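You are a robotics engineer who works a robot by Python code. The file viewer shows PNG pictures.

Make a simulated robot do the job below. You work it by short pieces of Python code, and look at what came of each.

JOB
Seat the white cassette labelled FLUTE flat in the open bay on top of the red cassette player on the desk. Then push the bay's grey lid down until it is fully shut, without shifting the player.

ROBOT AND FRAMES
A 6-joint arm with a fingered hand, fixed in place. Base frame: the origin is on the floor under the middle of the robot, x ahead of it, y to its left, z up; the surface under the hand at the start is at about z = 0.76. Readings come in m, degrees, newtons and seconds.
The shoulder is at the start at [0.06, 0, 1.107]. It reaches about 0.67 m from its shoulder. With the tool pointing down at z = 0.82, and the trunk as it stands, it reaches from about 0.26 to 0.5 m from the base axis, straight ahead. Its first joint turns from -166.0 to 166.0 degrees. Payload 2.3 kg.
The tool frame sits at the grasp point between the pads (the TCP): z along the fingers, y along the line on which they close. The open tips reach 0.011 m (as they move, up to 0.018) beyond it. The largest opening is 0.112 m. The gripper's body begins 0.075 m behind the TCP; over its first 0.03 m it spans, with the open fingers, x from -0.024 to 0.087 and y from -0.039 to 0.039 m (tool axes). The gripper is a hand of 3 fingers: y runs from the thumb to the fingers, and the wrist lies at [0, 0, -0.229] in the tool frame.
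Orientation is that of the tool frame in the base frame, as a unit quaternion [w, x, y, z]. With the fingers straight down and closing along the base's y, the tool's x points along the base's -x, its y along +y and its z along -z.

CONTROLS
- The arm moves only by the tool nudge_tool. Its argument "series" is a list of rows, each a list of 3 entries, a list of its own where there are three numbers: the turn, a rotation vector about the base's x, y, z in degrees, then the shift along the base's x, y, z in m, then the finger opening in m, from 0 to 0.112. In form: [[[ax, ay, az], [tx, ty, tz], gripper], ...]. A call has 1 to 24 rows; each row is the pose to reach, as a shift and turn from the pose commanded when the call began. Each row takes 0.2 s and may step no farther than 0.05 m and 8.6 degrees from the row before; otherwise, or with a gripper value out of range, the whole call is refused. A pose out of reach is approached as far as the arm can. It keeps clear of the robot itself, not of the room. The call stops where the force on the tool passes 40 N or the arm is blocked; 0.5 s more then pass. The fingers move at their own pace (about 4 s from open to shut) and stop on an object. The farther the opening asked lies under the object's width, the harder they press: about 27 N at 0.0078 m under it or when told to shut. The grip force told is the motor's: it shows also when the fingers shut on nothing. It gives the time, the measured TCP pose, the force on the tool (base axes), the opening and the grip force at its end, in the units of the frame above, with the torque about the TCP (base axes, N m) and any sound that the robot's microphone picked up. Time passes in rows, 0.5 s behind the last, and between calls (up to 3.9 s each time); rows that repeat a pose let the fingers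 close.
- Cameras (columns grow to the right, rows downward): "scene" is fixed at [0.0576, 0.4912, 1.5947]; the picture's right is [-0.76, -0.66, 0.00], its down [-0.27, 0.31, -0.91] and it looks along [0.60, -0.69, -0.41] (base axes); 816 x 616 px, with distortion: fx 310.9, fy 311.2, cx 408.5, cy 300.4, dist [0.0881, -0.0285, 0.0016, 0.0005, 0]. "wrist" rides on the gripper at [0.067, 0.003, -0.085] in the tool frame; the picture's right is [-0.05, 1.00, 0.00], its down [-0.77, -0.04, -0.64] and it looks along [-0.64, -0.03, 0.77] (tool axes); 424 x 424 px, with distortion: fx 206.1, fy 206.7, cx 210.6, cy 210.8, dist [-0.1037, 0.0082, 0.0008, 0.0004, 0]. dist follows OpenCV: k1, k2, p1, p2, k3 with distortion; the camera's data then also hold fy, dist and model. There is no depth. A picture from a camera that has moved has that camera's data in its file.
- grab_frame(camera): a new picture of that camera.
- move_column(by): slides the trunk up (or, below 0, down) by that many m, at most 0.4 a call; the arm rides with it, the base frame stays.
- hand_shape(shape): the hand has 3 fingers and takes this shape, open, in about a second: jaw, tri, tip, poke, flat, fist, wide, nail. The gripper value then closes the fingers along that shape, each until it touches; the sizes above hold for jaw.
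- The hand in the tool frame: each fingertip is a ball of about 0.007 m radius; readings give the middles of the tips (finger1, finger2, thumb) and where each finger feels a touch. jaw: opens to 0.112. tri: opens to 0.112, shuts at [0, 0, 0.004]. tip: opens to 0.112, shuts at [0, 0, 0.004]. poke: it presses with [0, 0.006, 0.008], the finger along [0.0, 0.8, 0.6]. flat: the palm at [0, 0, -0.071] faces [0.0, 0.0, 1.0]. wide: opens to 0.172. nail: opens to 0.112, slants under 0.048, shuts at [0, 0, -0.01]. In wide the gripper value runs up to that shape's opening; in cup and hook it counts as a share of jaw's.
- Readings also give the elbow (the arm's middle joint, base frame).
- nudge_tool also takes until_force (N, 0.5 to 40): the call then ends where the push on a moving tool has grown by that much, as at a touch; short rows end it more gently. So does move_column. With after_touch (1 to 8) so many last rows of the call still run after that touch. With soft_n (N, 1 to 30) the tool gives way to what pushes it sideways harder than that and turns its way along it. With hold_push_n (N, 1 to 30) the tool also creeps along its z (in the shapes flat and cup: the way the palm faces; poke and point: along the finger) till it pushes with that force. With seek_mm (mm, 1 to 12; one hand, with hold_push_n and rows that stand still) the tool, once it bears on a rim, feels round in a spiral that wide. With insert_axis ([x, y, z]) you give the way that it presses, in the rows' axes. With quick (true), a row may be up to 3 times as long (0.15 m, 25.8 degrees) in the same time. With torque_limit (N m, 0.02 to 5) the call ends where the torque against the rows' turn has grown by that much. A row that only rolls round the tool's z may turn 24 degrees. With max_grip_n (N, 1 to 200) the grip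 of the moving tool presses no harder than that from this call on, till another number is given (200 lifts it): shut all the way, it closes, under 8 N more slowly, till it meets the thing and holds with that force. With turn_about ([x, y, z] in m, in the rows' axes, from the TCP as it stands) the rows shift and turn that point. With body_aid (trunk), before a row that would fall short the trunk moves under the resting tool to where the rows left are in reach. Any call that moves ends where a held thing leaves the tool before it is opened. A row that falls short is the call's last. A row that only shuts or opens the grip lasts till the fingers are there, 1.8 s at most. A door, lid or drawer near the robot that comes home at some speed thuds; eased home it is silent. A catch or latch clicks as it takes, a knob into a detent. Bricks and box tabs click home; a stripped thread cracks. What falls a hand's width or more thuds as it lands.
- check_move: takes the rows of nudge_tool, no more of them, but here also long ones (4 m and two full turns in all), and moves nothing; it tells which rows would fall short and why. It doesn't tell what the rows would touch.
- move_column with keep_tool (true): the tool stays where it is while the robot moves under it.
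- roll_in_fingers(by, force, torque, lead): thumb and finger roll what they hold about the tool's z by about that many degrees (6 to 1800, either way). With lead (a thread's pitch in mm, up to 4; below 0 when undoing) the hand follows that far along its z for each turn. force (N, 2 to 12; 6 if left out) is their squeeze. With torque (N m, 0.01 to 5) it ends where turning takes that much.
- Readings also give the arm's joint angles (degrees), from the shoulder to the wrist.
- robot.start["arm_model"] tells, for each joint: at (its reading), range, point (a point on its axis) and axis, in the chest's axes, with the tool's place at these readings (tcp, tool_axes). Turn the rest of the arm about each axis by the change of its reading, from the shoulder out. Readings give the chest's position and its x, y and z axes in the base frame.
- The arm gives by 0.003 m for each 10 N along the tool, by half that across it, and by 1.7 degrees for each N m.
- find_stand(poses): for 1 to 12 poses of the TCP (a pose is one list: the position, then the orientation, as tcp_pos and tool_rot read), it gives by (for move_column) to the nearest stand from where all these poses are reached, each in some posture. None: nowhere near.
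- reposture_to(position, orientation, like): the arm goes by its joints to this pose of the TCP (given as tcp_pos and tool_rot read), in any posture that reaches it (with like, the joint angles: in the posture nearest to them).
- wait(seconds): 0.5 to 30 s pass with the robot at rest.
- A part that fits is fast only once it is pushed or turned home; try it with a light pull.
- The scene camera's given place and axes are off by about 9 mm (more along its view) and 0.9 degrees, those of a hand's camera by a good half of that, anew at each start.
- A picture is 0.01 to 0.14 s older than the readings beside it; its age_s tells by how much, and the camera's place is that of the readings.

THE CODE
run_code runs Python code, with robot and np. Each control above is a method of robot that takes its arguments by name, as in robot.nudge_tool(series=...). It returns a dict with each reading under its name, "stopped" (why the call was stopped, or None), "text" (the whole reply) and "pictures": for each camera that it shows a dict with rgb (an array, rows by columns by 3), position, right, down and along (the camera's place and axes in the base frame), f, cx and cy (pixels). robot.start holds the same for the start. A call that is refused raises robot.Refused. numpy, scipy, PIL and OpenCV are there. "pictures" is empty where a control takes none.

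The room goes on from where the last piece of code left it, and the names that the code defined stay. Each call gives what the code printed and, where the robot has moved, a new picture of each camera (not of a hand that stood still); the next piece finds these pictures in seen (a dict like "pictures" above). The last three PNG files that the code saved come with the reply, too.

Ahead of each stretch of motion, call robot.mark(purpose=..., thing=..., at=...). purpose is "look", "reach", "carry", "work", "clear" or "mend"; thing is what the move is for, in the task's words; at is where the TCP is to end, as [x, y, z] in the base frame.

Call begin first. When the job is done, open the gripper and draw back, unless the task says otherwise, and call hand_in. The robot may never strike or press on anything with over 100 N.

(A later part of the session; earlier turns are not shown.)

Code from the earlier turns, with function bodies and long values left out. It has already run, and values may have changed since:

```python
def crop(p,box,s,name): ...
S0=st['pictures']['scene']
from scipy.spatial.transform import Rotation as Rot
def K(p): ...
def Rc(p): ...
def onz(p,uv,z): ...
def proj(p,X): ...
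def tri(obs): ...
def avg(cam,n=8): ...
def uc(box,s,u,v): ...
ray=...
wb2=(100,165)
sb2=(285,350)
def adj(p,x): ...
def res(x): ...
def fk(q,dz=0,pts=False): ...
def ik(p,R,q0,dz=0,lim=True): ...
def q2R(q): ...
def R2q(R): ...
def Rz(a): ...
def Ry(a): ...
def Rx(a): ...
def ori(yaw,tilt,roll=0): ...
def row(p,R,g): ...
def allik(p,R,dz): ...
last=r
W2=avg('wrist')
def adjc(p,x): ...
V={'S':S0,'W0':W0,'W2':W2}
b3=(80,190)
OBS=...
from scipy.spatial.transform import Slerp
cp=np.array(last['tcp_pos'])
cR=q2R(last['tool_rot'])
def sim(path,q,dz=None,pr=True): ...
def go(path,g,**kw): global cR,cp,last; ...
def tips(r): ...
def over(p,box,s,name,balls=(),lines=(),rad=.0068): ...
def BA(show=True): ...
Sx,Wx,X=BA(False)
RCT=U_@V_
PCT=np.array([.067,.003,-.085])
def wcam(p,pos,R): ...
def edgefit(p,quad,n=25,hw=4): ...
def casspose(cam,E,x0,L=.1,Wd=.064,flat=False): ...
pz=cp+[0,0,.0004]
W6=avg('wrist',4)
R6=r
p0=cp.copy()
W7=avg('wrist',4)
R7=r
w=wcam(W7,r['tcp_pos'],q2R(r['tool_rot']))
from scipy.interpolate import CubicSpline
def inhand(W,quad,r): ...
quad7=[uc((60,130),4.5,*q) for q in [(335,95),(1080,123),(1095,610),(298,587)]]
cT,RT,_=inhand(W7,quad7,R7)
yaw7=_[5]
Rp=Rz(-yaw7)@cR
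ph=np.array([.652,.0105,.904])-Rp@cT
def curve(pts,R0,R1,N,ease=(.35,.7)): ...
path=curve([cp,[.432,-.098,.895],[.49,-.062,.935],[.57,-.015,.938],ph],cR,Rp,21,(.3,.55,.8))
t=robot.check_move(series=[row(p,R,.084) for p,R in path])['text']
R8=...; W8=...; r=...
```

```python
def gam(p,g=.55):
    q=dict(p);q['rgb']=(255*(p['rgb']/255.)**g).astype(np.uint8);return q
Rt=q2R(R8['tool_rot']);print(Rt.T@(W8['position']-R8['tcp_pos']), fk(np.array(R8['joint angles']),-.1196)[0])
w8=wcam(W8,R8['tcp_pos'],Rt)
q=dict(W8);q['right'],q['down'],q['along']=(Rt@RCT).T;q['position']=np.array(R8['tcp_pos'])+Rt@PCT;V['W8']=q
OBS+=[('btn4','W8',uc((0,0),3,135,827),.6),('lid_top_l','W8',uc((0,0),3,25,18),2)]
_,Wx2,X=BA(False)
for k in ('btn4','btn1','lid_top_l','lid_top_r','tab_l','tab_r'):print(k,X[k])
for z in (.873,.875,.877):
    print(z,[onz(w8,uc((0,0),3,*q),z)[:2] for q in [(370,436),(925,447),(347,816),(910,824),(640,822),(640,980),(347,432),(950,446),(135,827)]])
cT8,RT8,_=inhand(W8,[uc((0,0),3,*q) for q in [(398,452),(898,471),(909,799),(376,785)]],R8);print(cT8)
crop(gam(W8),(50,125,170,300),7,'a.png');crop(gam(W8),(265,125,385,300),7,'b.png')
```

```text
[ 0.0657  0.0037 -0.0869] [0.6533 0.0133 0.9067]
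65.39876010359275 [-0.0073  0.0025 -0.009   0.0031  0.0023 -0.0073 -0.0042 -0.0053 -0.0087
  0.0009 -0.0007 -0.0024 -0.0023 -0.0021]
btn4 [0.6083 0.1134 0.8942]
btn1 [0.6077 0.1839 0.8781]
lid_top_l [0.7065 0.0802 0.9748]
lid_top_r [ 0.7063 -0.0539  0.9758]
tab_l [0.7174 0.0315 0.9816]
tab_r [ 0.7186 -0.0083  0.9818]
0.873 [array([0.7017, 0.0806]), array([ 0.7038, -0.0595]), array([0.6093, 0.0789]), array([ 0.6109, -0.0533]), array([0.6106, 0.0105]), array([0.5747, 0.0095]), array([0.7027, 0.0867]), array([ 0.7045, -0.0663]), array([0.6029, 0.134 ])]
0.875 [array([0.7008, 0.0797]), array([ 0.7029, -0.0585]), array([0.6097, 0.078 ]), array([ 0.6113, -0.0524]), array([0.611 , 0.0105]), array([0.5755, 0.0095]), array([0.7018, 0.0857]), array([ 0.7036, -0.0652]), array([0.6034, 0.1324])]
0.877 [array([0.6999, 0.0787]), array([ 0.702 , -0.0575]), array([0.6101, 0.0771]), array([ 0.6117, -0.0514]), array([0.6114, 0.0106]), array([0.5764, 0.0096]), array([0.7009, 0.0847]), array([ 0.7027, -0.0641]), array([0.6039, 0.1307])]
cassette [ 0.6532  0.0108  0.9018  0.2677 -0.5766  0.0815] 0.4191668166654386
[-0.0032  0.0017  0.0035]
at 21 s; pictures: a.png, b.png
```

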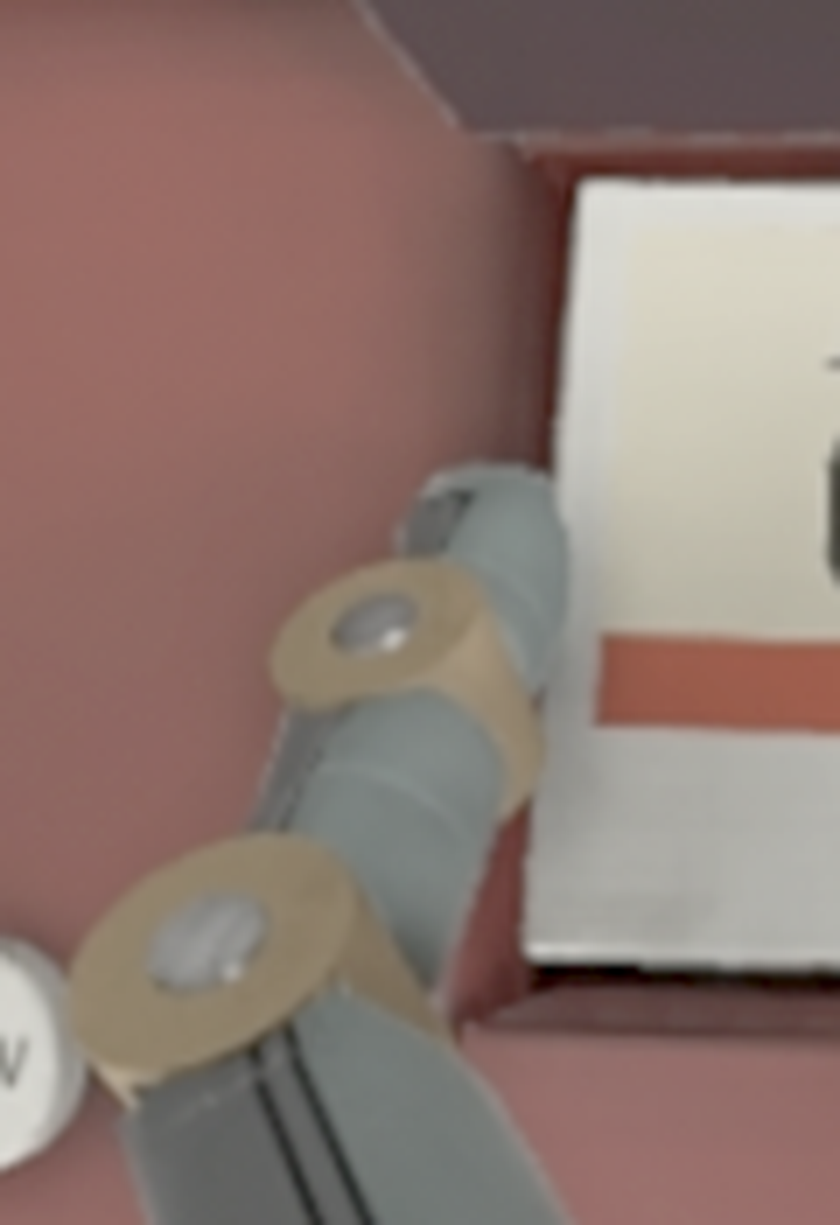

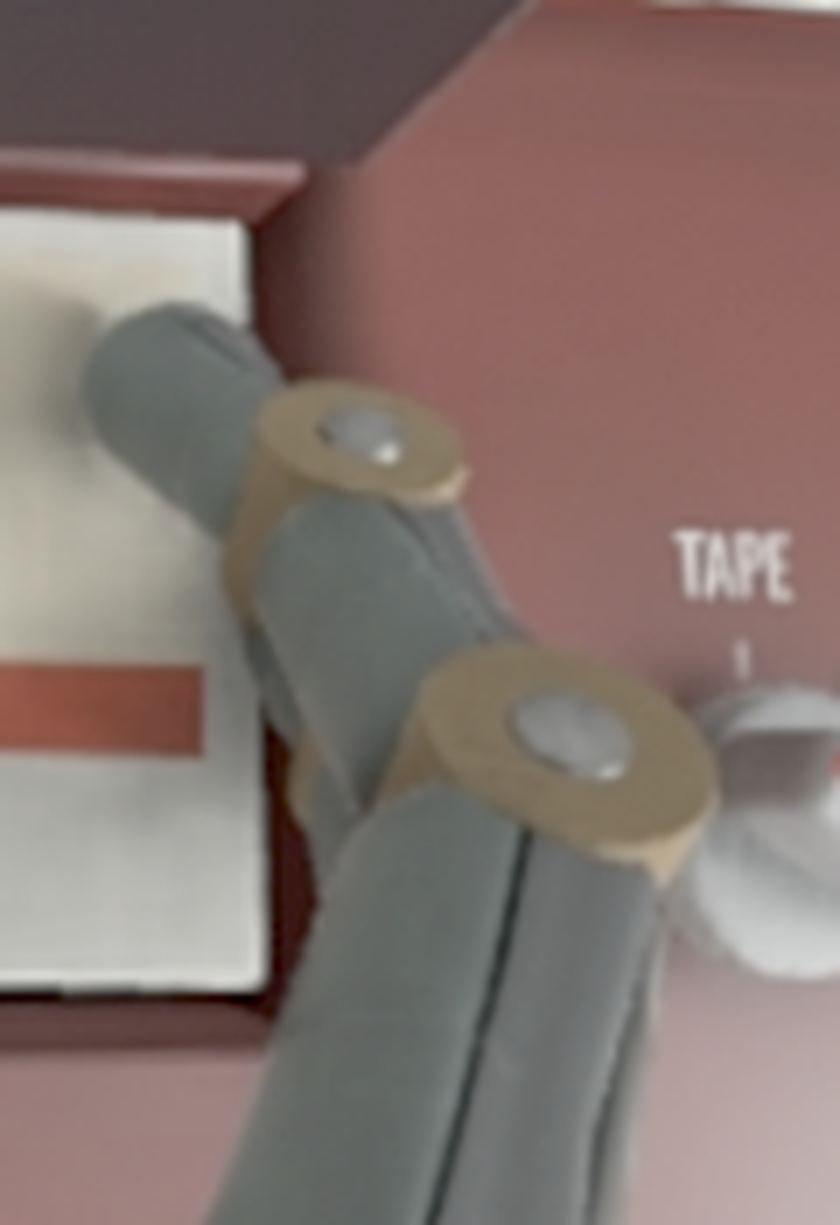

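```python
OBS=[o for o in OBS if not(o[1]=='W8')]
OBS+=[('btn3','W8',uc((0,0),3,133,828),.6),('btn3','W2',uc(b3,6,922,355),.4),('btn3','W0',uc(wb2,7,907,338),.4),('btn3','S',uc(sb2,8,461,688),.4),
('btn2','W8',uc((0,0),3,28,817),.8),('btn2','W2',uc(b3,6,1001,351),.4),('btn2','W0',uc(wb2,7,984,335),.4),('btn2','S',uc(sb2,8,392,745),.4),
('radio','W8',uc((0,0),3,1185,674),.6),('radio','W2',uc(b3,6,292,428),1.5),('radio','S',uc(sb2,8,806,295),.5),
('tape','W8',uc((0,0),3,1109,617),.6),('tape','S',uc(sb2,8,793,334),.5),
('lid_top_l','W8',uc((0,0),3,25,18),2)]
OBS=[o for o in OBS if not(o[0]=='radio' and o[1]=='W2')]
Sx2,Wx2,X=BA(False)
for k in ('btn4','btn3','btn2','btn1','tape','radio','lid_top_l','lid_top_r','tab_l','tab_r','disp_bl','disp_br'):print(k,X[k])
A=lambda u,v:uc((50,125),7,u,v);B=lambda u,v:uc((265,125),7,u,v)
for z in (.876,.878,.88,.882):
    print(z,[onz(w8,q,z)[:2] for q in [A(520,150),B(305,172),A(465,1030),A(830,1042),B(10,1050),B(260,1045)]])
print('lid bottom',[onz(w8,q,z) for z in (.885,.89) for q in (A(462,130),B(357,166))])
print('floor front',[onz(w8,q,z) for z in (.85,.856,.86) for q in (A(560,985),A(830,997),B(10,1008))])
# knuckles in tool frame
def intool(cam,uv,r,xt):
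    Rt=q2R(r['tool_rot']);o,d=ray(cam,uv);o=Rt.T@(o-r['tcp_pos']);d=Rt.T@d;return o+d*(xt-o[0])/d[0]
for nm,uv,xt in [('th dist',A(375,622),.008),('th dist out',A(270,665),.008),('th mid',A(210,940),.009),('th mid out',A(68,1000),.009),('f1 dist',B(362,435),.018),('f1 mid',B(572,730),.019)]:
    P_=intool(w8,uv,R8,xt);print(nm,P_,Rt@(P_-[xt if nm[0]=='t' else xt-.01,0,0])+R8['tcp_pos'])
for nm,uv,xt in [('th dist',(157,372),.008),('th mid',(152,550),.009),('f1 dist',(1252,263),.018),('f1 mid',(1290,448),.019)]:
    print('open',nm,intool(w8,uc((60,130),4.5,*uv),R8,xt))
```

```text
38.130344236218086 [-0.0038  0.0035 -0.0027  0.006   0.0058 -0.0062 -0.0062 -0.0066 -0.0039
  0.0006 -0.0007 -0.0028 -0.0014 -0.0016]
btn4 [0.6083 0.0942 0.8805]
btn3 [0.6056 0.1243 0.8836]
btn2 [0.6053 0.1534 0.8835]
btn1 [0.6067 0.1822 0.8809]
tape [ 0.6588 -0.0924  0.891 ]
radio [ 0.6448 -0.0863  0.9166]
lid_top_l [0.7047 0.0783 0.9766]
lid_top_r [ 0.7038 -0.0551  0.9779]
tab_l [0.7149 0.0299 0.984 ]
tab_r [ 0.716  -0.0098  0.9841]
disp_bl [0.5758 0.0479 0.8463]
disp_br [ 0.5763 -0.0297  0.847 ]
0.876 [array([0.6996, 0.0785]), array([ 0.702 , -0.0581]), array([0.6099, 0.0771]), array([0.6104, 0.0409]), array([ 0.6112, -0.0256]), array([ 0.6118, -0.051 ])]
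0.878 [array([0.6987, 0.0776]), array([ 0.7011, -0.057 ]), array([0.6103, 0.0762]), array([0.6108, 0.0405]), array([ 0.6116, -0.025 ]), array([ 0.6122, -0.05  ])]
0.88 [array([0.6978, 0.0767]), array([ 0.7002, -0.056 ]), array([0.6107, 0.0753]), array([0.6112, 0.0401]), array([ 0.612 , -0.0245]), array([ 0.6125, -0.0491])]
0.882 [array([0.697 , 0.0758]), array([ 0.6993, -0.055 ]), array([0.6111, 0.0745]), array([0.6116, 0.0398]), array([ 0.6124, -0.0239]), array([ 0.6129, -0.0482])]
lid bottom [array([0.6977, 0.0806, 0.885 ]), array([ 0.699, -0.059,  0.885]), array([0.6955, 0.0781, 0.89  ]), array([ 0.6967, -0.0562,  0.89  ])]
floor front [array([0.6104, 0.0774, 0.85  ]), array([0.6104, 0.0458, 0.85  ]), array([ 0.6111, -0.033 ,  0.85  ]), array([0.6114, 0.0752, 0.856 ]), array([0.6114, 0.0447, 0.856 ]), array([ 0.6121, -0.0313,  0.856 ]), array([0.6121, 0.0737, 0.86  ]), array([0.6121, 0.044 , 0.86  ]), array([ 0.6127, -0.0301,  0.86  ])]
th dist [ 0.008  -0.0539 -0.0127] [0.6406 0.0664 0.9124]
th dist out [ 0.008 -0.06  -0.017] [0.6372 0.0725 0.9151]
th mid [ 0.009  -0.0517 -0.0412] [0.6201 0.0641 0.9323]
th mid out [ 0.009  -0.0584 -0.0454] [0.6167 0.0708 0.9349]
f1 dist [ 0.018   0.0479 -0.0104] [ 0.6547 -0.0344  0.9232]
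f1 mid [ 0.019   0.0477 -0.0385] [ 0.6344 -0.0342  0.9427]
open th dist [ 0.008  -0.0591 -0.0116]
open th mid [ 0.009  -0.0473 -0.0377]
open f1 dist [ 0.018   0.0576 -0.0118]
open f1 mid [ 0.019   0.0476 -0.0386]
at 21 s; pictures: none, as the robot has not moved
```

```python
OBS=[o for o in OBS if o[0] not in('tape','radio')]
p0=cp+[.002,-.0011,0];Rq=Rz(.7)@cR
path=[(p0-[0,0,d],Rq) for d in (.005,.010,.015,.020,.025,.029,.032,.034,.036,.038,.040,.042,.044)]
t=robot.check_move(series=[row(p,R,.084) for p,R in path])['text'];print(t)
r=go(path,.084,until_force=2.5)
W9=avg('wrist',6);R9=r;S9=avg('scene',3)
crop(gam(W9,.7),(0,0,424,424),3,'a.png');crop(S9,(300,340,450,490),7,'b.png')
```

```text
every row is in reach
fingertips at the last pose, as now bent (base frame): [[0.667, -0.028, 0.869], [0.653, -0.043, 0.857], [0.652, 0.065, 0.858]]
time_s: 23.5
tcp_pos: [0.6533, 0.011, 0.873]
tool_rot: [0.012, 0.919, 0.042, 0.391]
force: [0.7, -0.3, 2.1]
ft_torque: [-0.03, 0.0, 0.0]
width: 0.0857
gripper_force: 7.1
shape: jaw
fingertips: [[0.0094, 0.0425, 0.0055], [-0.0092, 0.0552, 0.0026], [-0.0006, -0.0537, 0.0033]]
touch: [-, [-0.0102, 0.0524, 0.004], [-0.0011, -0.0501, 0.0019]]
joint angles: [-1.1, 63.3, 0.0, 43.1, -8.5, 31.8, 78.1]
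elbow: [0.2769, 0.0041, 1.0622]
joints allow a turn about the tool's z of: [90.0, -250.0]
trunk travel left (down, up): [-0.341, 0.249]
chest position: [-0.0016, 0.0011, 0.9859]
chest axes: [[1.0, 0.0, 0.0001], [0.0, 1.0, -0.0012], [-0.0001, 0.0012, 1.0]]
stopped in row 10: the force on the tool changed by as much as was asked; the commanded pose now lies on the row's line, as far along as the tool got
cmd [0.6533 0.011  0.873 ] err [0. 0. 0.] [0. 0. 0.]
tips [[ 0.6666 -0.0305  0.8783]
 [ 0.6526 -0.0448  0.8676]
 [ 0.6516  0.0645  0.8673]]
noise 4.235898573408518
noise 1.0820423545683946
at 24 s; pictures: scene, wrist, a.png, b.png
```

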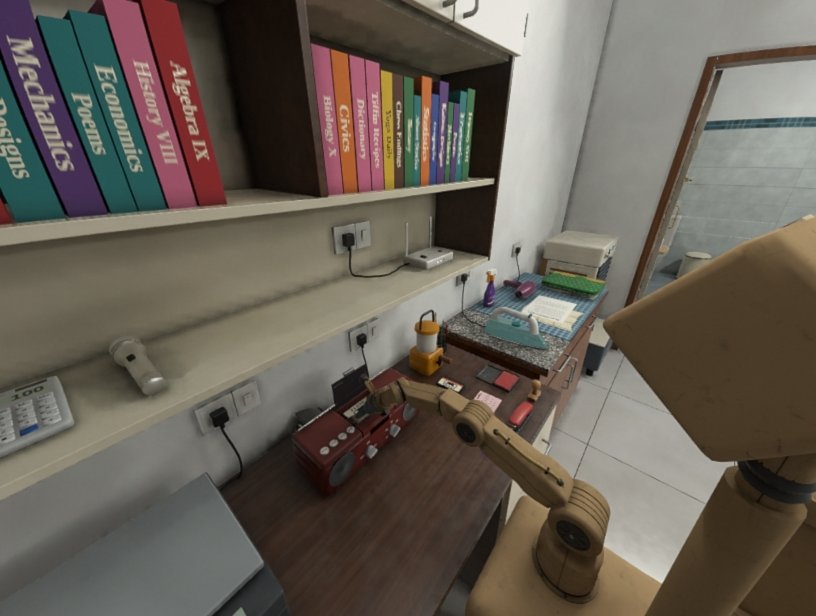

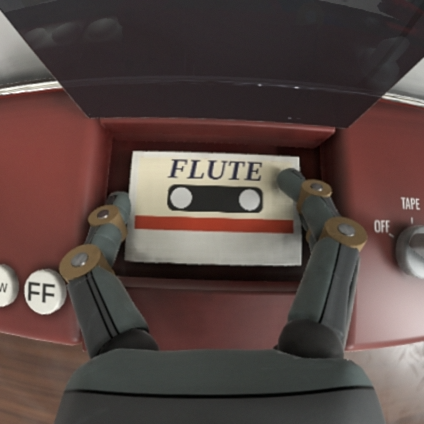

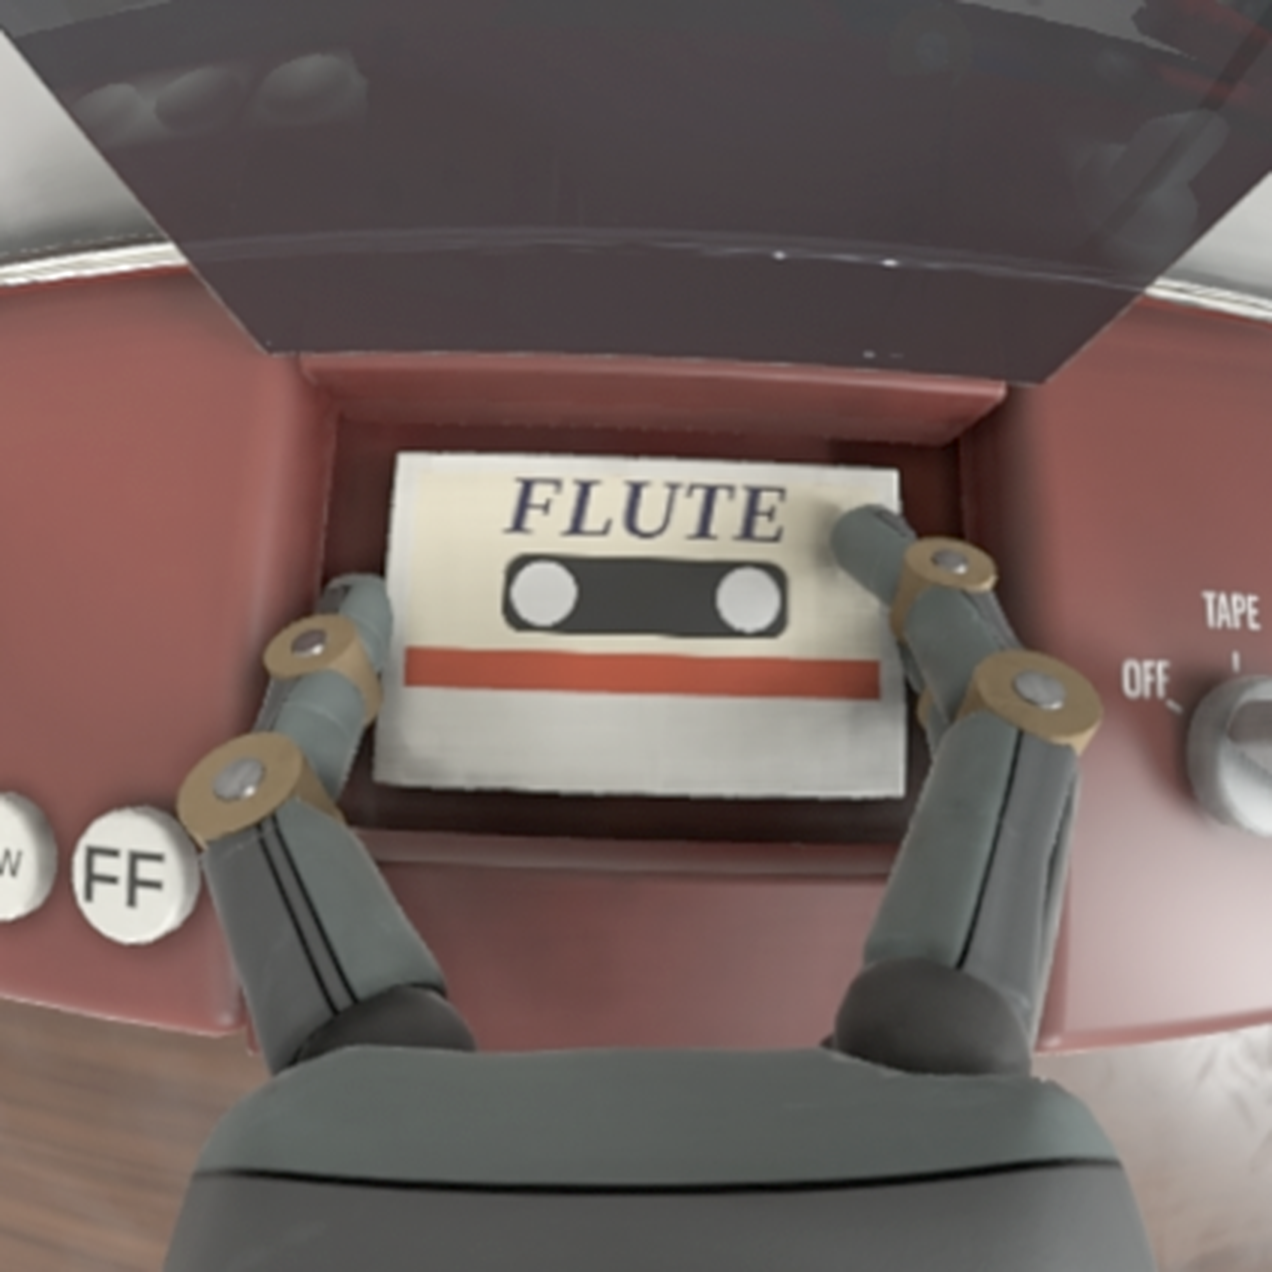

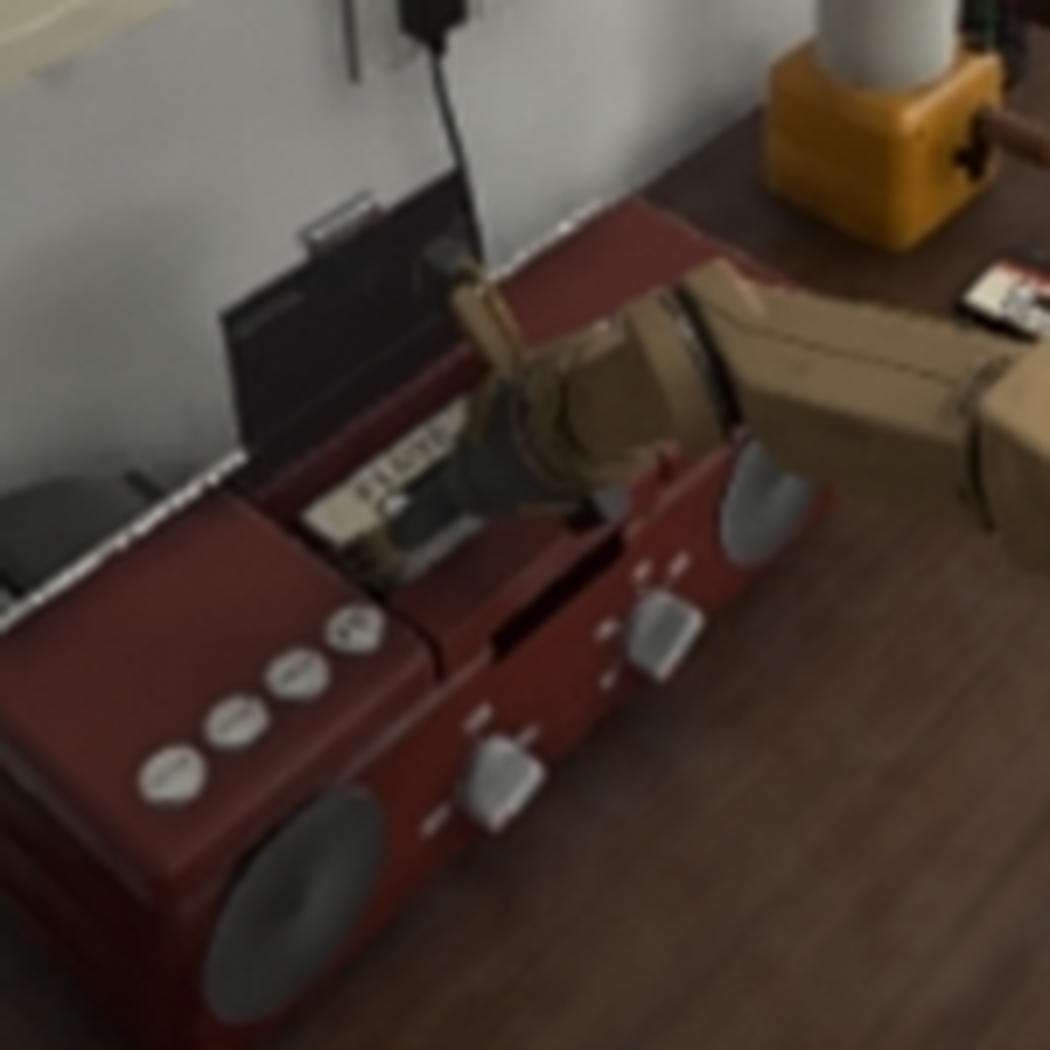

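```python
Rt=q2R(R9['tool_rot']);w9=wcam(W9,R9['tcp_pos'],Rt);print(Rt.T@(W9['position']-R9['tcp_pos']))
U3=lambda u,v:uc((0,0),3,u,v)
inhand(W9,[U3(*q) for q in [(397,452),(897,470),(905,797),(374,783)]],R9)
for z in (.856,.858,.86):print('floor',z,[onz(w9,U3(*q),z)[:2] for q in [(337,420),(958,447),(323,580),(963,530),(640,428),(640,840)]])
for z in (.878,.88):print('rim',z,[onz(w9,U3(*q),z)[:2] for q in [(300,360),(1006,390),(243,1010),(1065,1000),(640,874)]])
print('lid bottom',tri([(w8,A(462,130)),(w9,U3(265,352))]),tri([(w8,B(357,166)),(w9,U3(1043,385))]),[onz(w9,U3(*q),z) for z in(.884,.888) for q in [(265,352),(1043,385)]])
print('tape',tri([(w8,U3(1109,617)),(w9,U3(1232,610))]))
```

```text
[ 0.0665  0.0036 -0.0851]
cassette [ 0.6539  0.0094  0.8683  0.1521 -0.3708  0.8923] 0.46349277604907535
floor 0.856 [array([0.6977, 0.0799]), array([ 0.6985, -0.0603]), array([0.6613, 0.0787]), array([ 0.679 , -0.0606]), array([0.6979, 0.0121]), array([0.6107, 0.0085])]
floor 0.858 [array([0.6968, 0.0789]), array([ 0.6976, -0.0591]), array([0.661 , 0.0777]), array([ 0.6784, -0.0594]), array([0.697 , 0.0121]), array([0.6111, 0.0086])]
floor 0.86 [array([0.6959, 0.0778]), array([ 0.6966, -0.058 ]), array([0.6606, 0.0767]), array([ 0.6778, -0.0583]), array([0.6961, 0.0121]), array([0.6116, 0.0087])]
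rim 0.878 [array([0.6998, 0.0776]), array([ 0.701 , -0.0584]), array([0.5815, 0.0773]), array([ 0.5875, -0.0687]), array([0.6098, 0.0091])]
rim 0.88 [array([0.6987, 0.0764]), array([ 0.6998, -0.0571]), array([0.5826, 0.0761]), array([ 0.5884, -0.0672]), array([0.6104, 0.0092])]
lid bottom (array([0.6983, 0.0813, 0.8836]), [0.0001, 0.0001]) (array([ 0.6949, -0.0553,  0.8925]), [0.0008, 0.0008]) [array([0.6981, 0.0811, 0.884 ]), array([ 0.6994, -0.0621,  0.884 ]), array([0.6957, 0.0784, 0.888 ]), array([ 0.697 , -0.0591,  0.888 ])]
tape (array([ 0.6589, -0.0954,  0.8881]), [0.0006, 0.0006])
at 24 s; pictures: none, as the robot has not moved
```

```python
robot.mark(purpose="clear",thing="white cassette labelled FLUTE",at=[.652,.009,.91])
p0=cp.copy()
r=go([(p0+[0,-d,0.0003],cR) for d in (0,.0005,.001,.0015,.0015)],.103)
W10=avg('wrist',4);R10=r
crop(gam(W10,.7),(0,0,424,424),3,'a.png')
```

```text
time_s: 25.8
tcp_pos: [0.6539, 0.01, 0.8746]
tool_rot: [0.013, 0.919, 0.041, 0.391]
force: [-0.9, -3.7, 0.3]
ft_torque: [0.03, 0.0, 0.04]
width: 0.1031
gripper_force: 0.0
shape: jaw
fingertips: [[0.0103, 0.0578, 0.0041], [-0.0098, 0.0577, 0.0044], [-0.0006, -0.0587, 0.0028]]
touch: [-, [-0.0101, 0.0658, -0.0144], [0.0022, -0.0659, 0.0031]]
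joint angles: [-1.0, 63.5, 0.0, 42.4, -8.6, 32.4, 77.7]
elbow: [0.2769, 0.0041, 1.0622]
joints allow a turn about the tool's z of: [90.0, -250.0]
trunk travel left (down, up): [-0.341, 0.249]
chest position: [-0.0, -0.0, 0.9855]
chest axes: [[1.0, 0.0, -0.0001], [0.0, 1.0, -0.0004], [0.0001, 0.0004, 1.0]]
cmd [0.6533 0.0095 0.8733] err [0.0006 0.0005 0.0013] [-0.0605 -0.0062 -0.1502]
tips [[ 0.6677 -0.0467  0.8824]
 [ 0.6541 -0.0483  0.8677]
 [ 0.6517  0.0685  0.8689]]
noise 3.4816361961470315
at 26 s; pictures: scene, wrist, a.png
```

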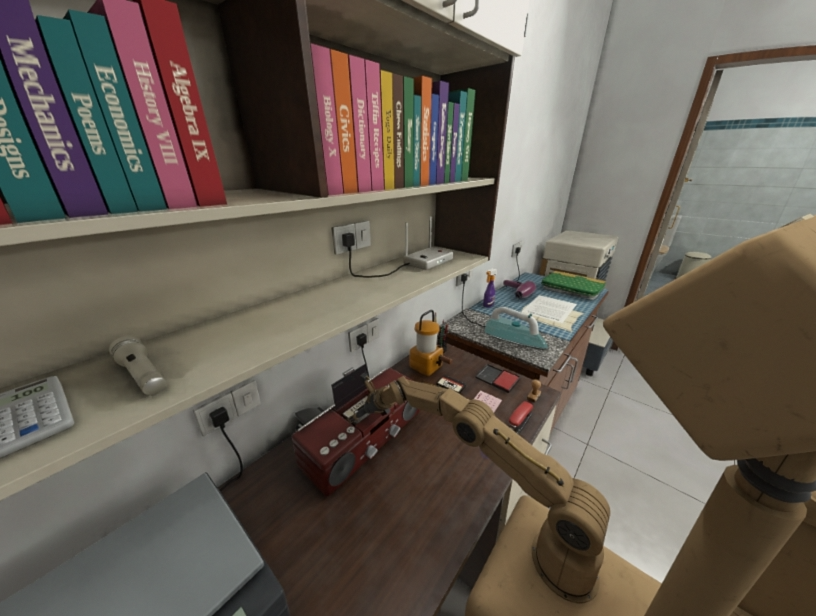

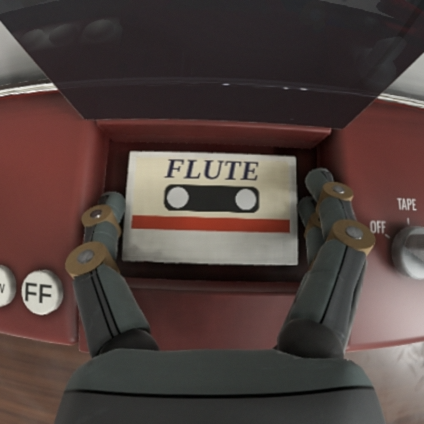

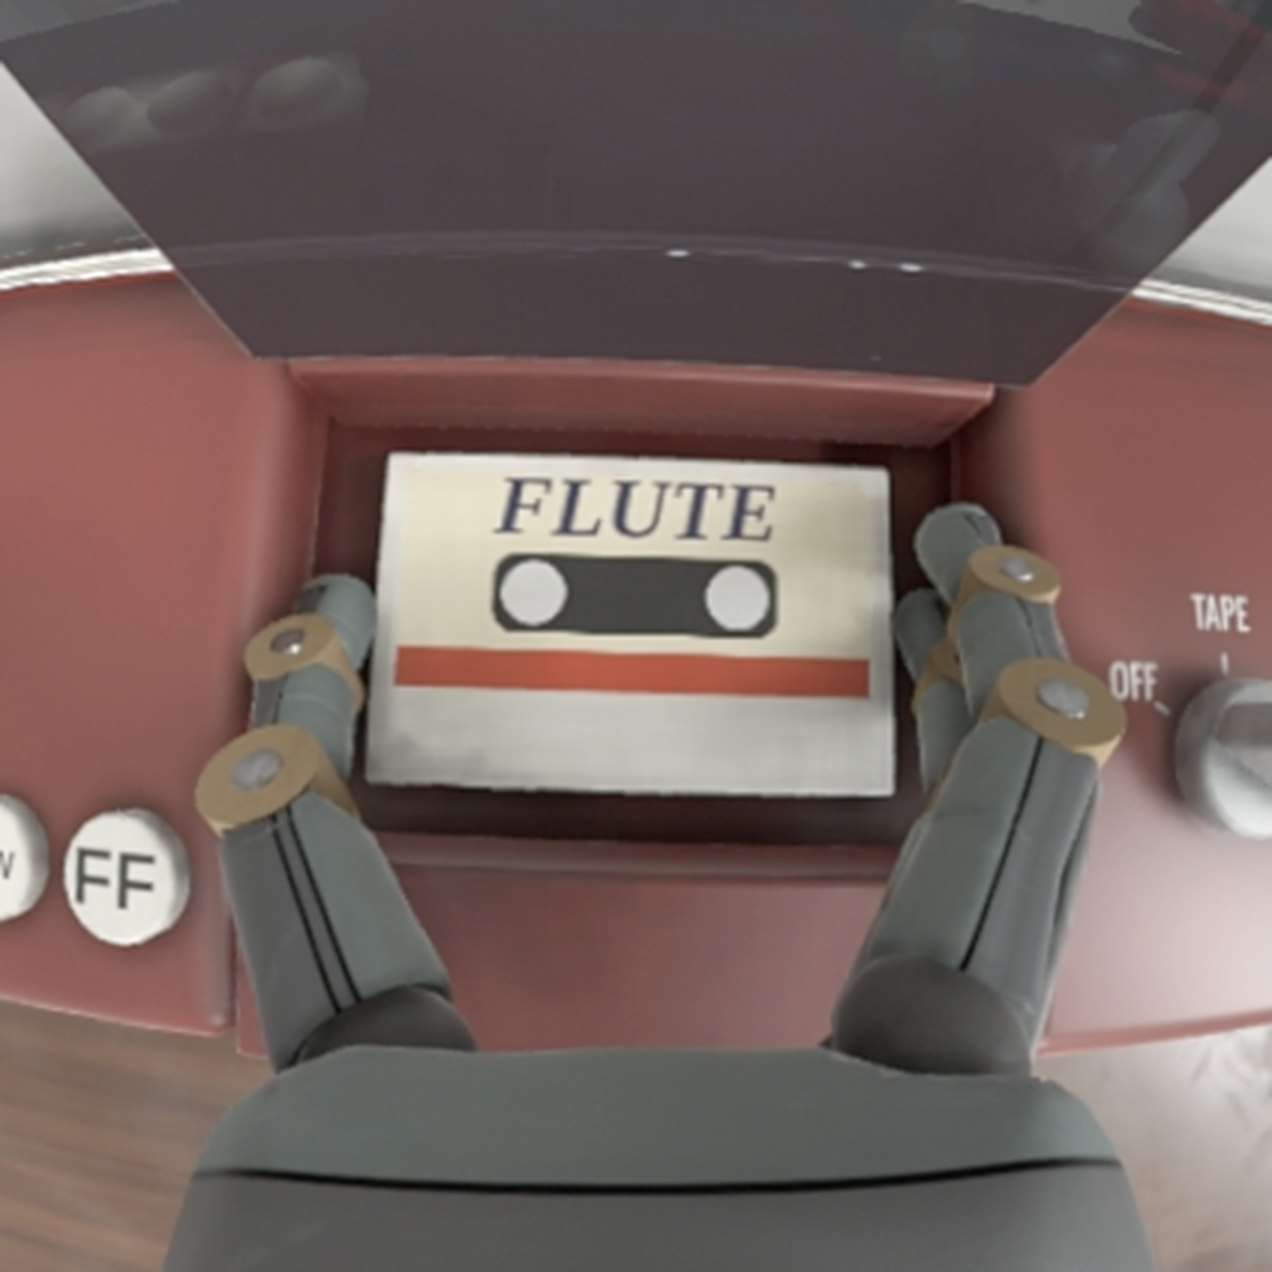

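```python
p0=cp.copy()
r=go([(p0+[0,-.0007,d],cR) for d in (.001,.004,.009,.016,.025,.035)],.103)
GP=np.array([-.0048,-.0005,.004])
def lp(x,z,dl,y=.0105):
    R=ori(.7,90-dl,-6.3);return (np.array([x,y,z])-R@GP,R)
pl,Rl=lp(.688,.999,22)
path=curve([cp,[.660,.0098,.955],[.673,.010,.985],pl],cR,Rl,9,(.6,))
sim(path+[lp(.70,.997,18),lp(.712,.995,14),lp(.721,.992,12),lp(.721,.982,13)],np.array(last['joint angles']),-.1196)
t=robot.check_move(series=[row(p,R,.075) for p,R in path+[lp(.70,.997,18),lp(.712,.995,14),lp(.721,.992,12),lp(.721,.982,13)]])['text'];print(t)
if t.startswith('every') and 'touch' not in r:
    robot.mark(purpose="reach",thing="bay's grey lid",at=[float(v) for v in lp(.721,.983,13)[0]])
    r=go(path,list(np.linspace(.097,.075,6))+[.075]*3)
    W11=avg('wrist',6);R11=r;S11=avg('scene',3)
    crop(gam(W11,.7),(0,0,424,424),3,'a.png');crop(S11,(300,330,450,480),7,'b.png')
```

```text
time_s: 27.5
tcp_pos: [0.6538, 0.0104, 0.9093]
tool_rot: [0.012, 0.919, 0.042, 0.391]
force: [0.9, 0.1, 0.6]
ft_torque: [0.06, 0.01, 0.01]
width: 0.103
gripper_force: 0.0
shape: jaw
fingertips: [[0.0103, 0.0578, 0.0041], [-0.01, 0.0596, 0.0043], [-0.0001, -0.0603, 0.0036]]
joint angles: [-0.9, 61.8, 0.0, 36.4, -10.8, 41.3, 75.1]
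elbow: [0.2774, 0.0029, 1.0659]
joints allow a turn about the tool's z of: [90.0, -240.0]
trunk travel left (down, up): [-0.341, 0.249]
chest position: [-0.0003, 0.0006, 0.9867]
chest axes: [[1.0, 0.0, -0.0001], [0.0, 1.0, -0.0012], [0.0001, 0.0012, 1.0]]
cmd [0.6533 0.0088 0.9083] err [0.0005 0.0016 0.001 ] [0. 0. 0.]
tips [[ 0.6678 -0.0462  0.917 ]
 [ 0.654  -0.0498  0.9024]
 [ 0.6522  0.0705  0.9034]]
[0.654 0.009 0.916] [-1 58  0 42 -9 36 76] 0.0 [0.485 0.007 1.07 ]
[0.655 0.009 0.929] [-1 55  0 47 -8 31 77] 0.0 [0.479 0.007 1.075]
[0.657 0.01  0.941] [-1 53  0 51 -7 27 79] 0.0 [0.474 0.007 1.079]
[0.66  0.01  0.953] [-1 51  0 53 -7 23 80] 0.0 [0.471 0.007 1.082]
[0.664 0.01  0.965] [-1 50  0 54 -6 20 80] 0.0 [0.469 0.008 1.085]
[0.669 0.01  0.977] [-1 50  0 54 -5 18 81] 0.0 [0.469 0.008 1.088]
[0.675 0.01  0.988] [-1 51  0 52 -5 15 81] 0.0 [0.47  0.008 1.089]
[0.682 0.01  0.999] [-1 52  0 50 -5 14 82] 0.0 [0.472 0.008 1.09 ]
[0.686 0.011 1.005] [-1 53  0 48 -5 13 82] 0.0 [0.474 0.008 1.091]
[0.698 0.011 1.003] [-1 56  0 46 -4  7 85] 0.0 [0.48  0.008 1.074]
[0.709 0.01  1.001] [ -1  60   0  42 -11   1  94] 0.0 [0.487 0.008 1.056]
[0.718 0.01  0.998] [ -1  65   0  36 -11   1  94] 0.0 [0.494 0.008 1.045]
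[0.718 0.01  0.988] [-1 66  0 35 -9  2 91] 0.0 [0.495 0.008 1.039]
every row is in reach
fingertips at the last pose, as now bent (base frame): [[0.727, -0.045, 1.003], [0.722, -0.048, 0.983], [0.719, 0.072, 0.98]]
time_s: 29.6
tcp_pos: [0.6862, 0.0123, 1.0055]
tool_rot: [0.03, 0.827, 0.051, 0.559]
force: [-0.2, 0.4, 0.3]
ft_torque: [0.04, 0.02, 0.02]
width: 0.0734
gripper_force: 0.0
shape: jaw
fingertips: [[0.0098, 0.0432, 0.0046], [-0.0096, 0.0437, 0.0039], [-0.0005, -0.045, 0.0028]]
joint angles: [-1.3, 53.7, 0.0, 46.2, -7.1, 13.9, 83.8]
elbow: [0.26, 0.0055, 1.0979]
joints allow a turn about the tool's z of: [90.0, -260.0]
trunk travel left (down, up): [-0.341, 0.249]
chest position: [-0.0003, 0.0006, 0.9867]
chest axes: [[1.0, 0.0, -0.0001], [0.0, 1.0, -0.0012], [0.0001, 0.0012, 1.0]]
cmd [0.6861 0.0105 1.005 ] err [0.0001 0.0018 0.0005] [-0.2781 -0.0908 -0.1306]
tips [[ 0.6963 -0.0294  1.0174]
 [ 0.6885 -0.0322  0.9999]
 [ 0.6863  0.0569  0.9992]]
noise 8.386164067389384
noise 1.0819008075519407
at 30 s; pictures: scene, wrist, a.png, b.png
```

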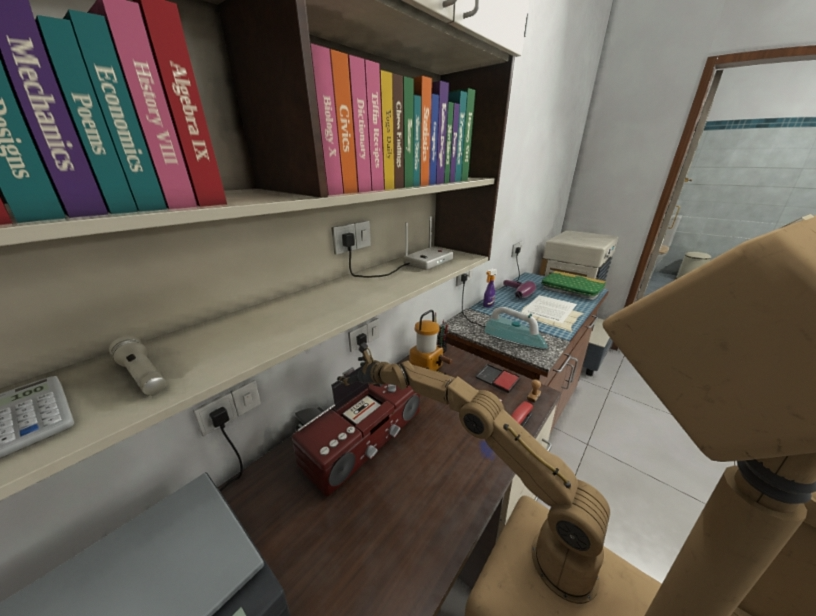

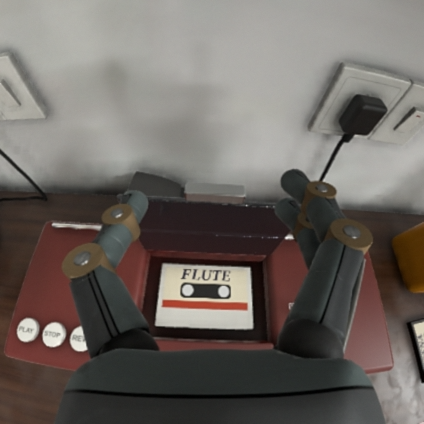

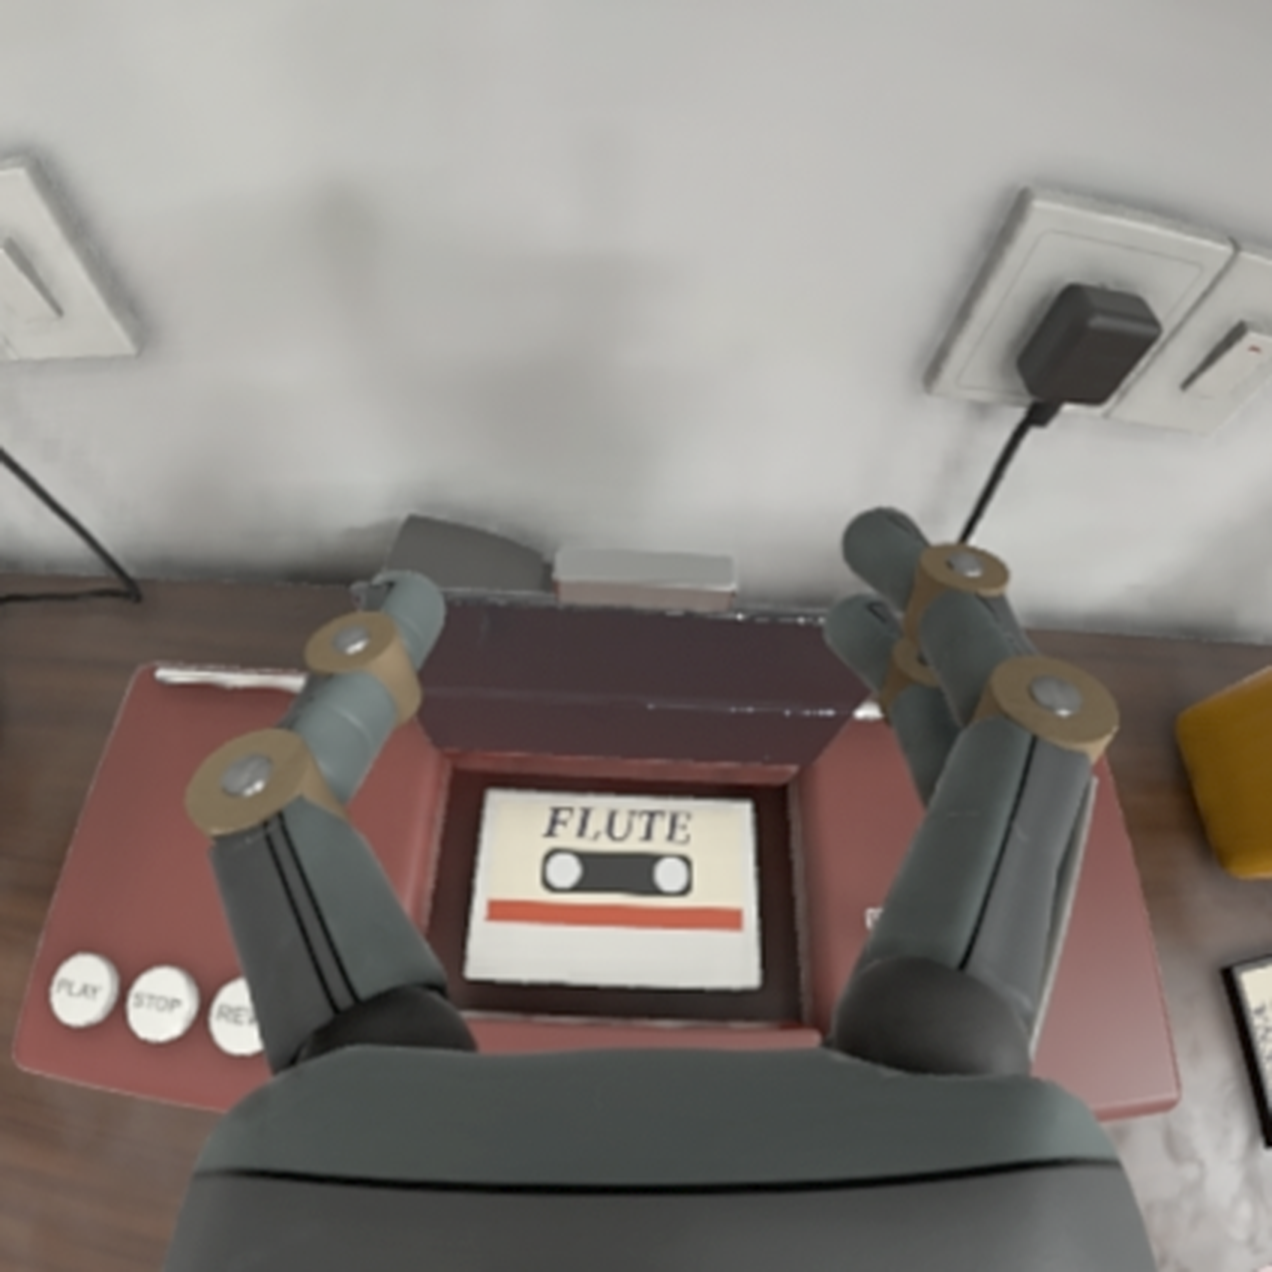

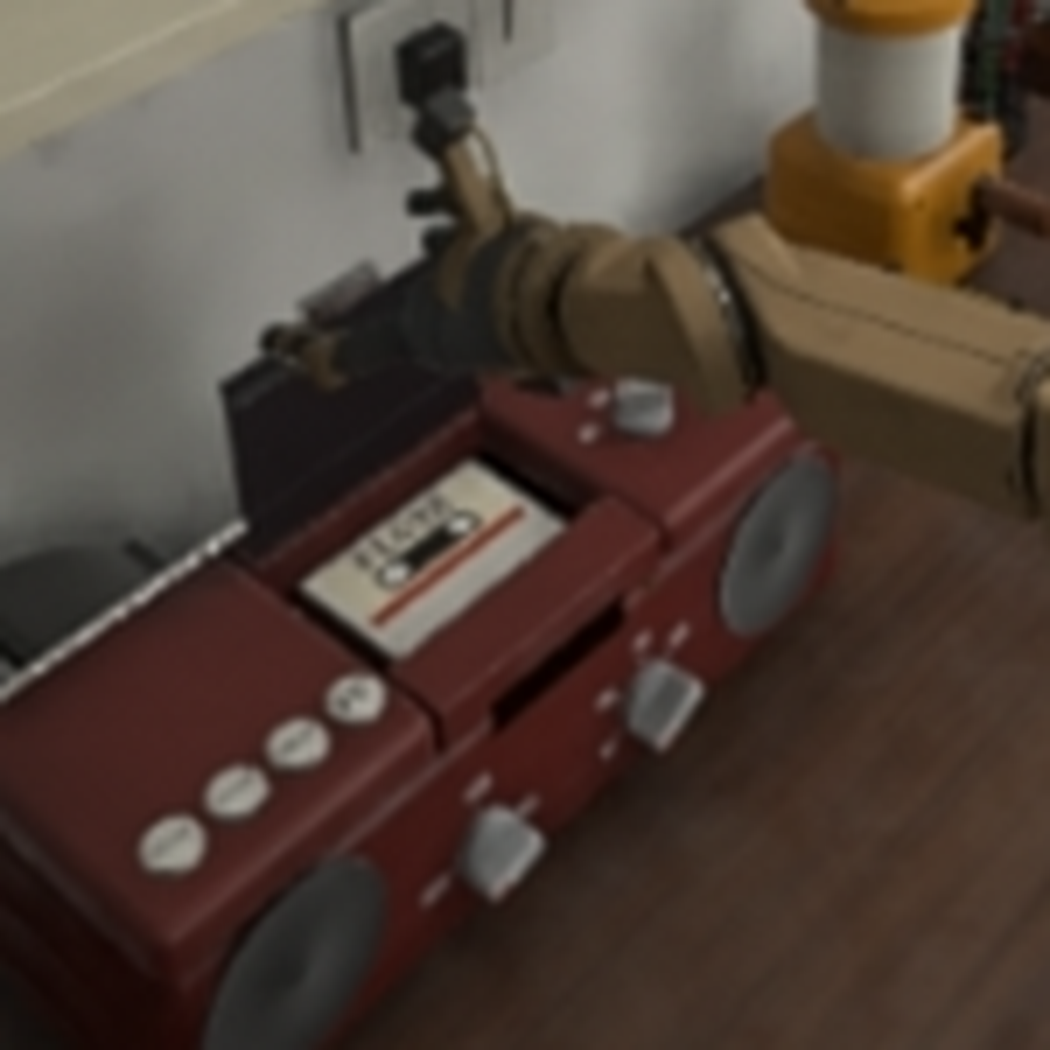

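```python
Rt=q2R(R11['tool_rot']);w11=wcam(W11,R11['tcp_pos'],Rt);print(Rt.T@(W11['position']-R11['tcp_pos']))
print(casspose(w11,edgefit(W11,[U3(*q) for q in [(486,789),(752,800),(761,990),(465,978)]]),np.r_[.654,.01,.868,0,0,0]))
w2=adjc(W2,Wx);s=adjc(S0,Sx2)
print('tab l',tri([(w11,U3(560,547)),(w2,uc(b3,6,679,764))]),tri([(w11,U3(553,582)),(w2,uc(b3,6,679,764))]))
print('tab r',tri([(w11,U3(735,556)),(w2,uc(b3,6,573,766))]),tri([(w11,U3(737,591)),(w2,uc(b3,6,573,766))]))
for z in (.973,.976,.979):print('edge',z,onz(w11,U3(500,601),z),onz(w11,U3(500,590),z),onz(w11,U3(790,620),z),onz(w11,U3(790,607),z),onz(w11,U3(352,590),z))
for z in (.98,.984,.988):print('tab',z,[onz(w11,U3(*q),z)[:2] for q in [(560,547),(735,556),(737,591),(553,582)]])
print('bottom',tri([(w11,U3(436,749)),(w9,U3(265,352))]),tri([(w11,U3(810,766)),(w9,U3(1043,385))]))
for x,z,dl in [(.72,.982,13),(.72,.982,14),(.72,.982,15),(.72,.982,16),(.718,.982,16),(.718,.982,17),(.722,.982,14),(.724,.982,13)]:
    p,R=lp(x,z,dl);print(x,dl,*ik(p,R,[-1,66,0,30,-9,10,85],-.119),robot.check_move(series=[row(p,R,.075)])['text'].split('\n')[0])
crop(gam(W11,.7),(100,160,320,270),6,'a.png')
```

```text
[ 0.0653  0.0038 -0.0847]
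(array([ 0.6544,  0.0094,  0.8711, -0.2729, -0.175 ,  0.6182]), np.float64(0.12554721536216826))
tab l (array([0.7173, 0.0303, 0.9831]), [0.0003, 0.0003]) (array([0.7046, 0.0312, 0.988 ]), [0.0006, 0.0006])
tab r (array([ 0.7181, -0.0106,  0.9836]), [0.0006, 0.0006]) (array([ 0.7047, -0.0085,  0.9891]), [0.0014, 0.0014])
edge 0.973 [0.7075 0.0446 0.973 ] [0.7106 0.0451 0.973 ] [ 0.7076 -0.0269  0.973 ] [ 0.7114 -0.0272  0.973 ] [0.7079 0.0815 0.973 ]
edge 0.976 [0.7057 0.044  0.976 ] [0.7088 0.0444 0.976 ] [ 0.7059 -0.0259  0.976 ] [ 0.7095 -0.0262  0.976 ] [0.7061 0.08   0.976 ]
edge 0.979 [0.7039 0.0433 0.979 ] [0.7069 0.0438 0.979 ] [ 0.7041 -0.0248  0.979 ] [ 0.7077 -0.0251  0.979 ] [0.7044 0.0785 0.979 ]
tab 0.98 [array([0.7196, 0.0309]), array([ 0.7206, -0.0121]), array([ 0.7105, -0.0121]), array([0.7094, 0.0315])]
tab 0.984 [array([0.7167, 0.0304]), array([ 0.7177, -0.0111]), array([ 0.7079, -0.0112]), array([0.7069, 0.0311])]
tab 0.988 [array([0.7138, 0.03  ]), array([ 0.7148, -0.0102]), array([ 0.7053, -0.0102]), array([0.7043, 0.0306])]
bottom (array([0.6937, 0.0759, 0.8915]), [0.0002, 0.0002]) (array([ 0.6964, -0.0582,  0.8891]), [0.0001, 0.0001])
0.72 13 [ -0.9199  65.3461   0.      36.945  -17.8819   0.853  101.1967] 0.001172322703055075 every row is in reach
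0.72 14 [-0.9209 65.9169  0.     34.7234 -4.8046  3.8849 86.6015] 2.7563844997780393e-05 every row is in reach
0.72 15 [-0.9204 66.7186  0.     32.0369 -3.8594  7.2135 83.9866] 3.017220972749107e-05 every row is in reach
0.72 16 [-0.9198 67.8862  0.     28.6045 -4.0962 10.9853 82.3254] 2.5140784581568286e-05 every row is in reach
0.718 16 [-0.9241 65.9679  0.     32.522  -3.9009  8.6752 83.2966] 2.7762792813590175e-05 every row is in reach
0.718 17 [-0.9234 67.1847  0.     28.999  -4.329  12.4962 81.7986] 2.355249502632664e-05 every row is in reach
0.722 14 [-0.9167 67.5699  0.     31.3484 -3.9611  5.871  84.7591] 3.1668977588031856e-05 every row is in reach
0.724 13 [-0.913  68.5359  0.     30.4262 -4.2623  4.6664 85.6612] 3.064388802140333e-05 every row is in reach
at 30 s; pictures: scene, wrist, a.png
```

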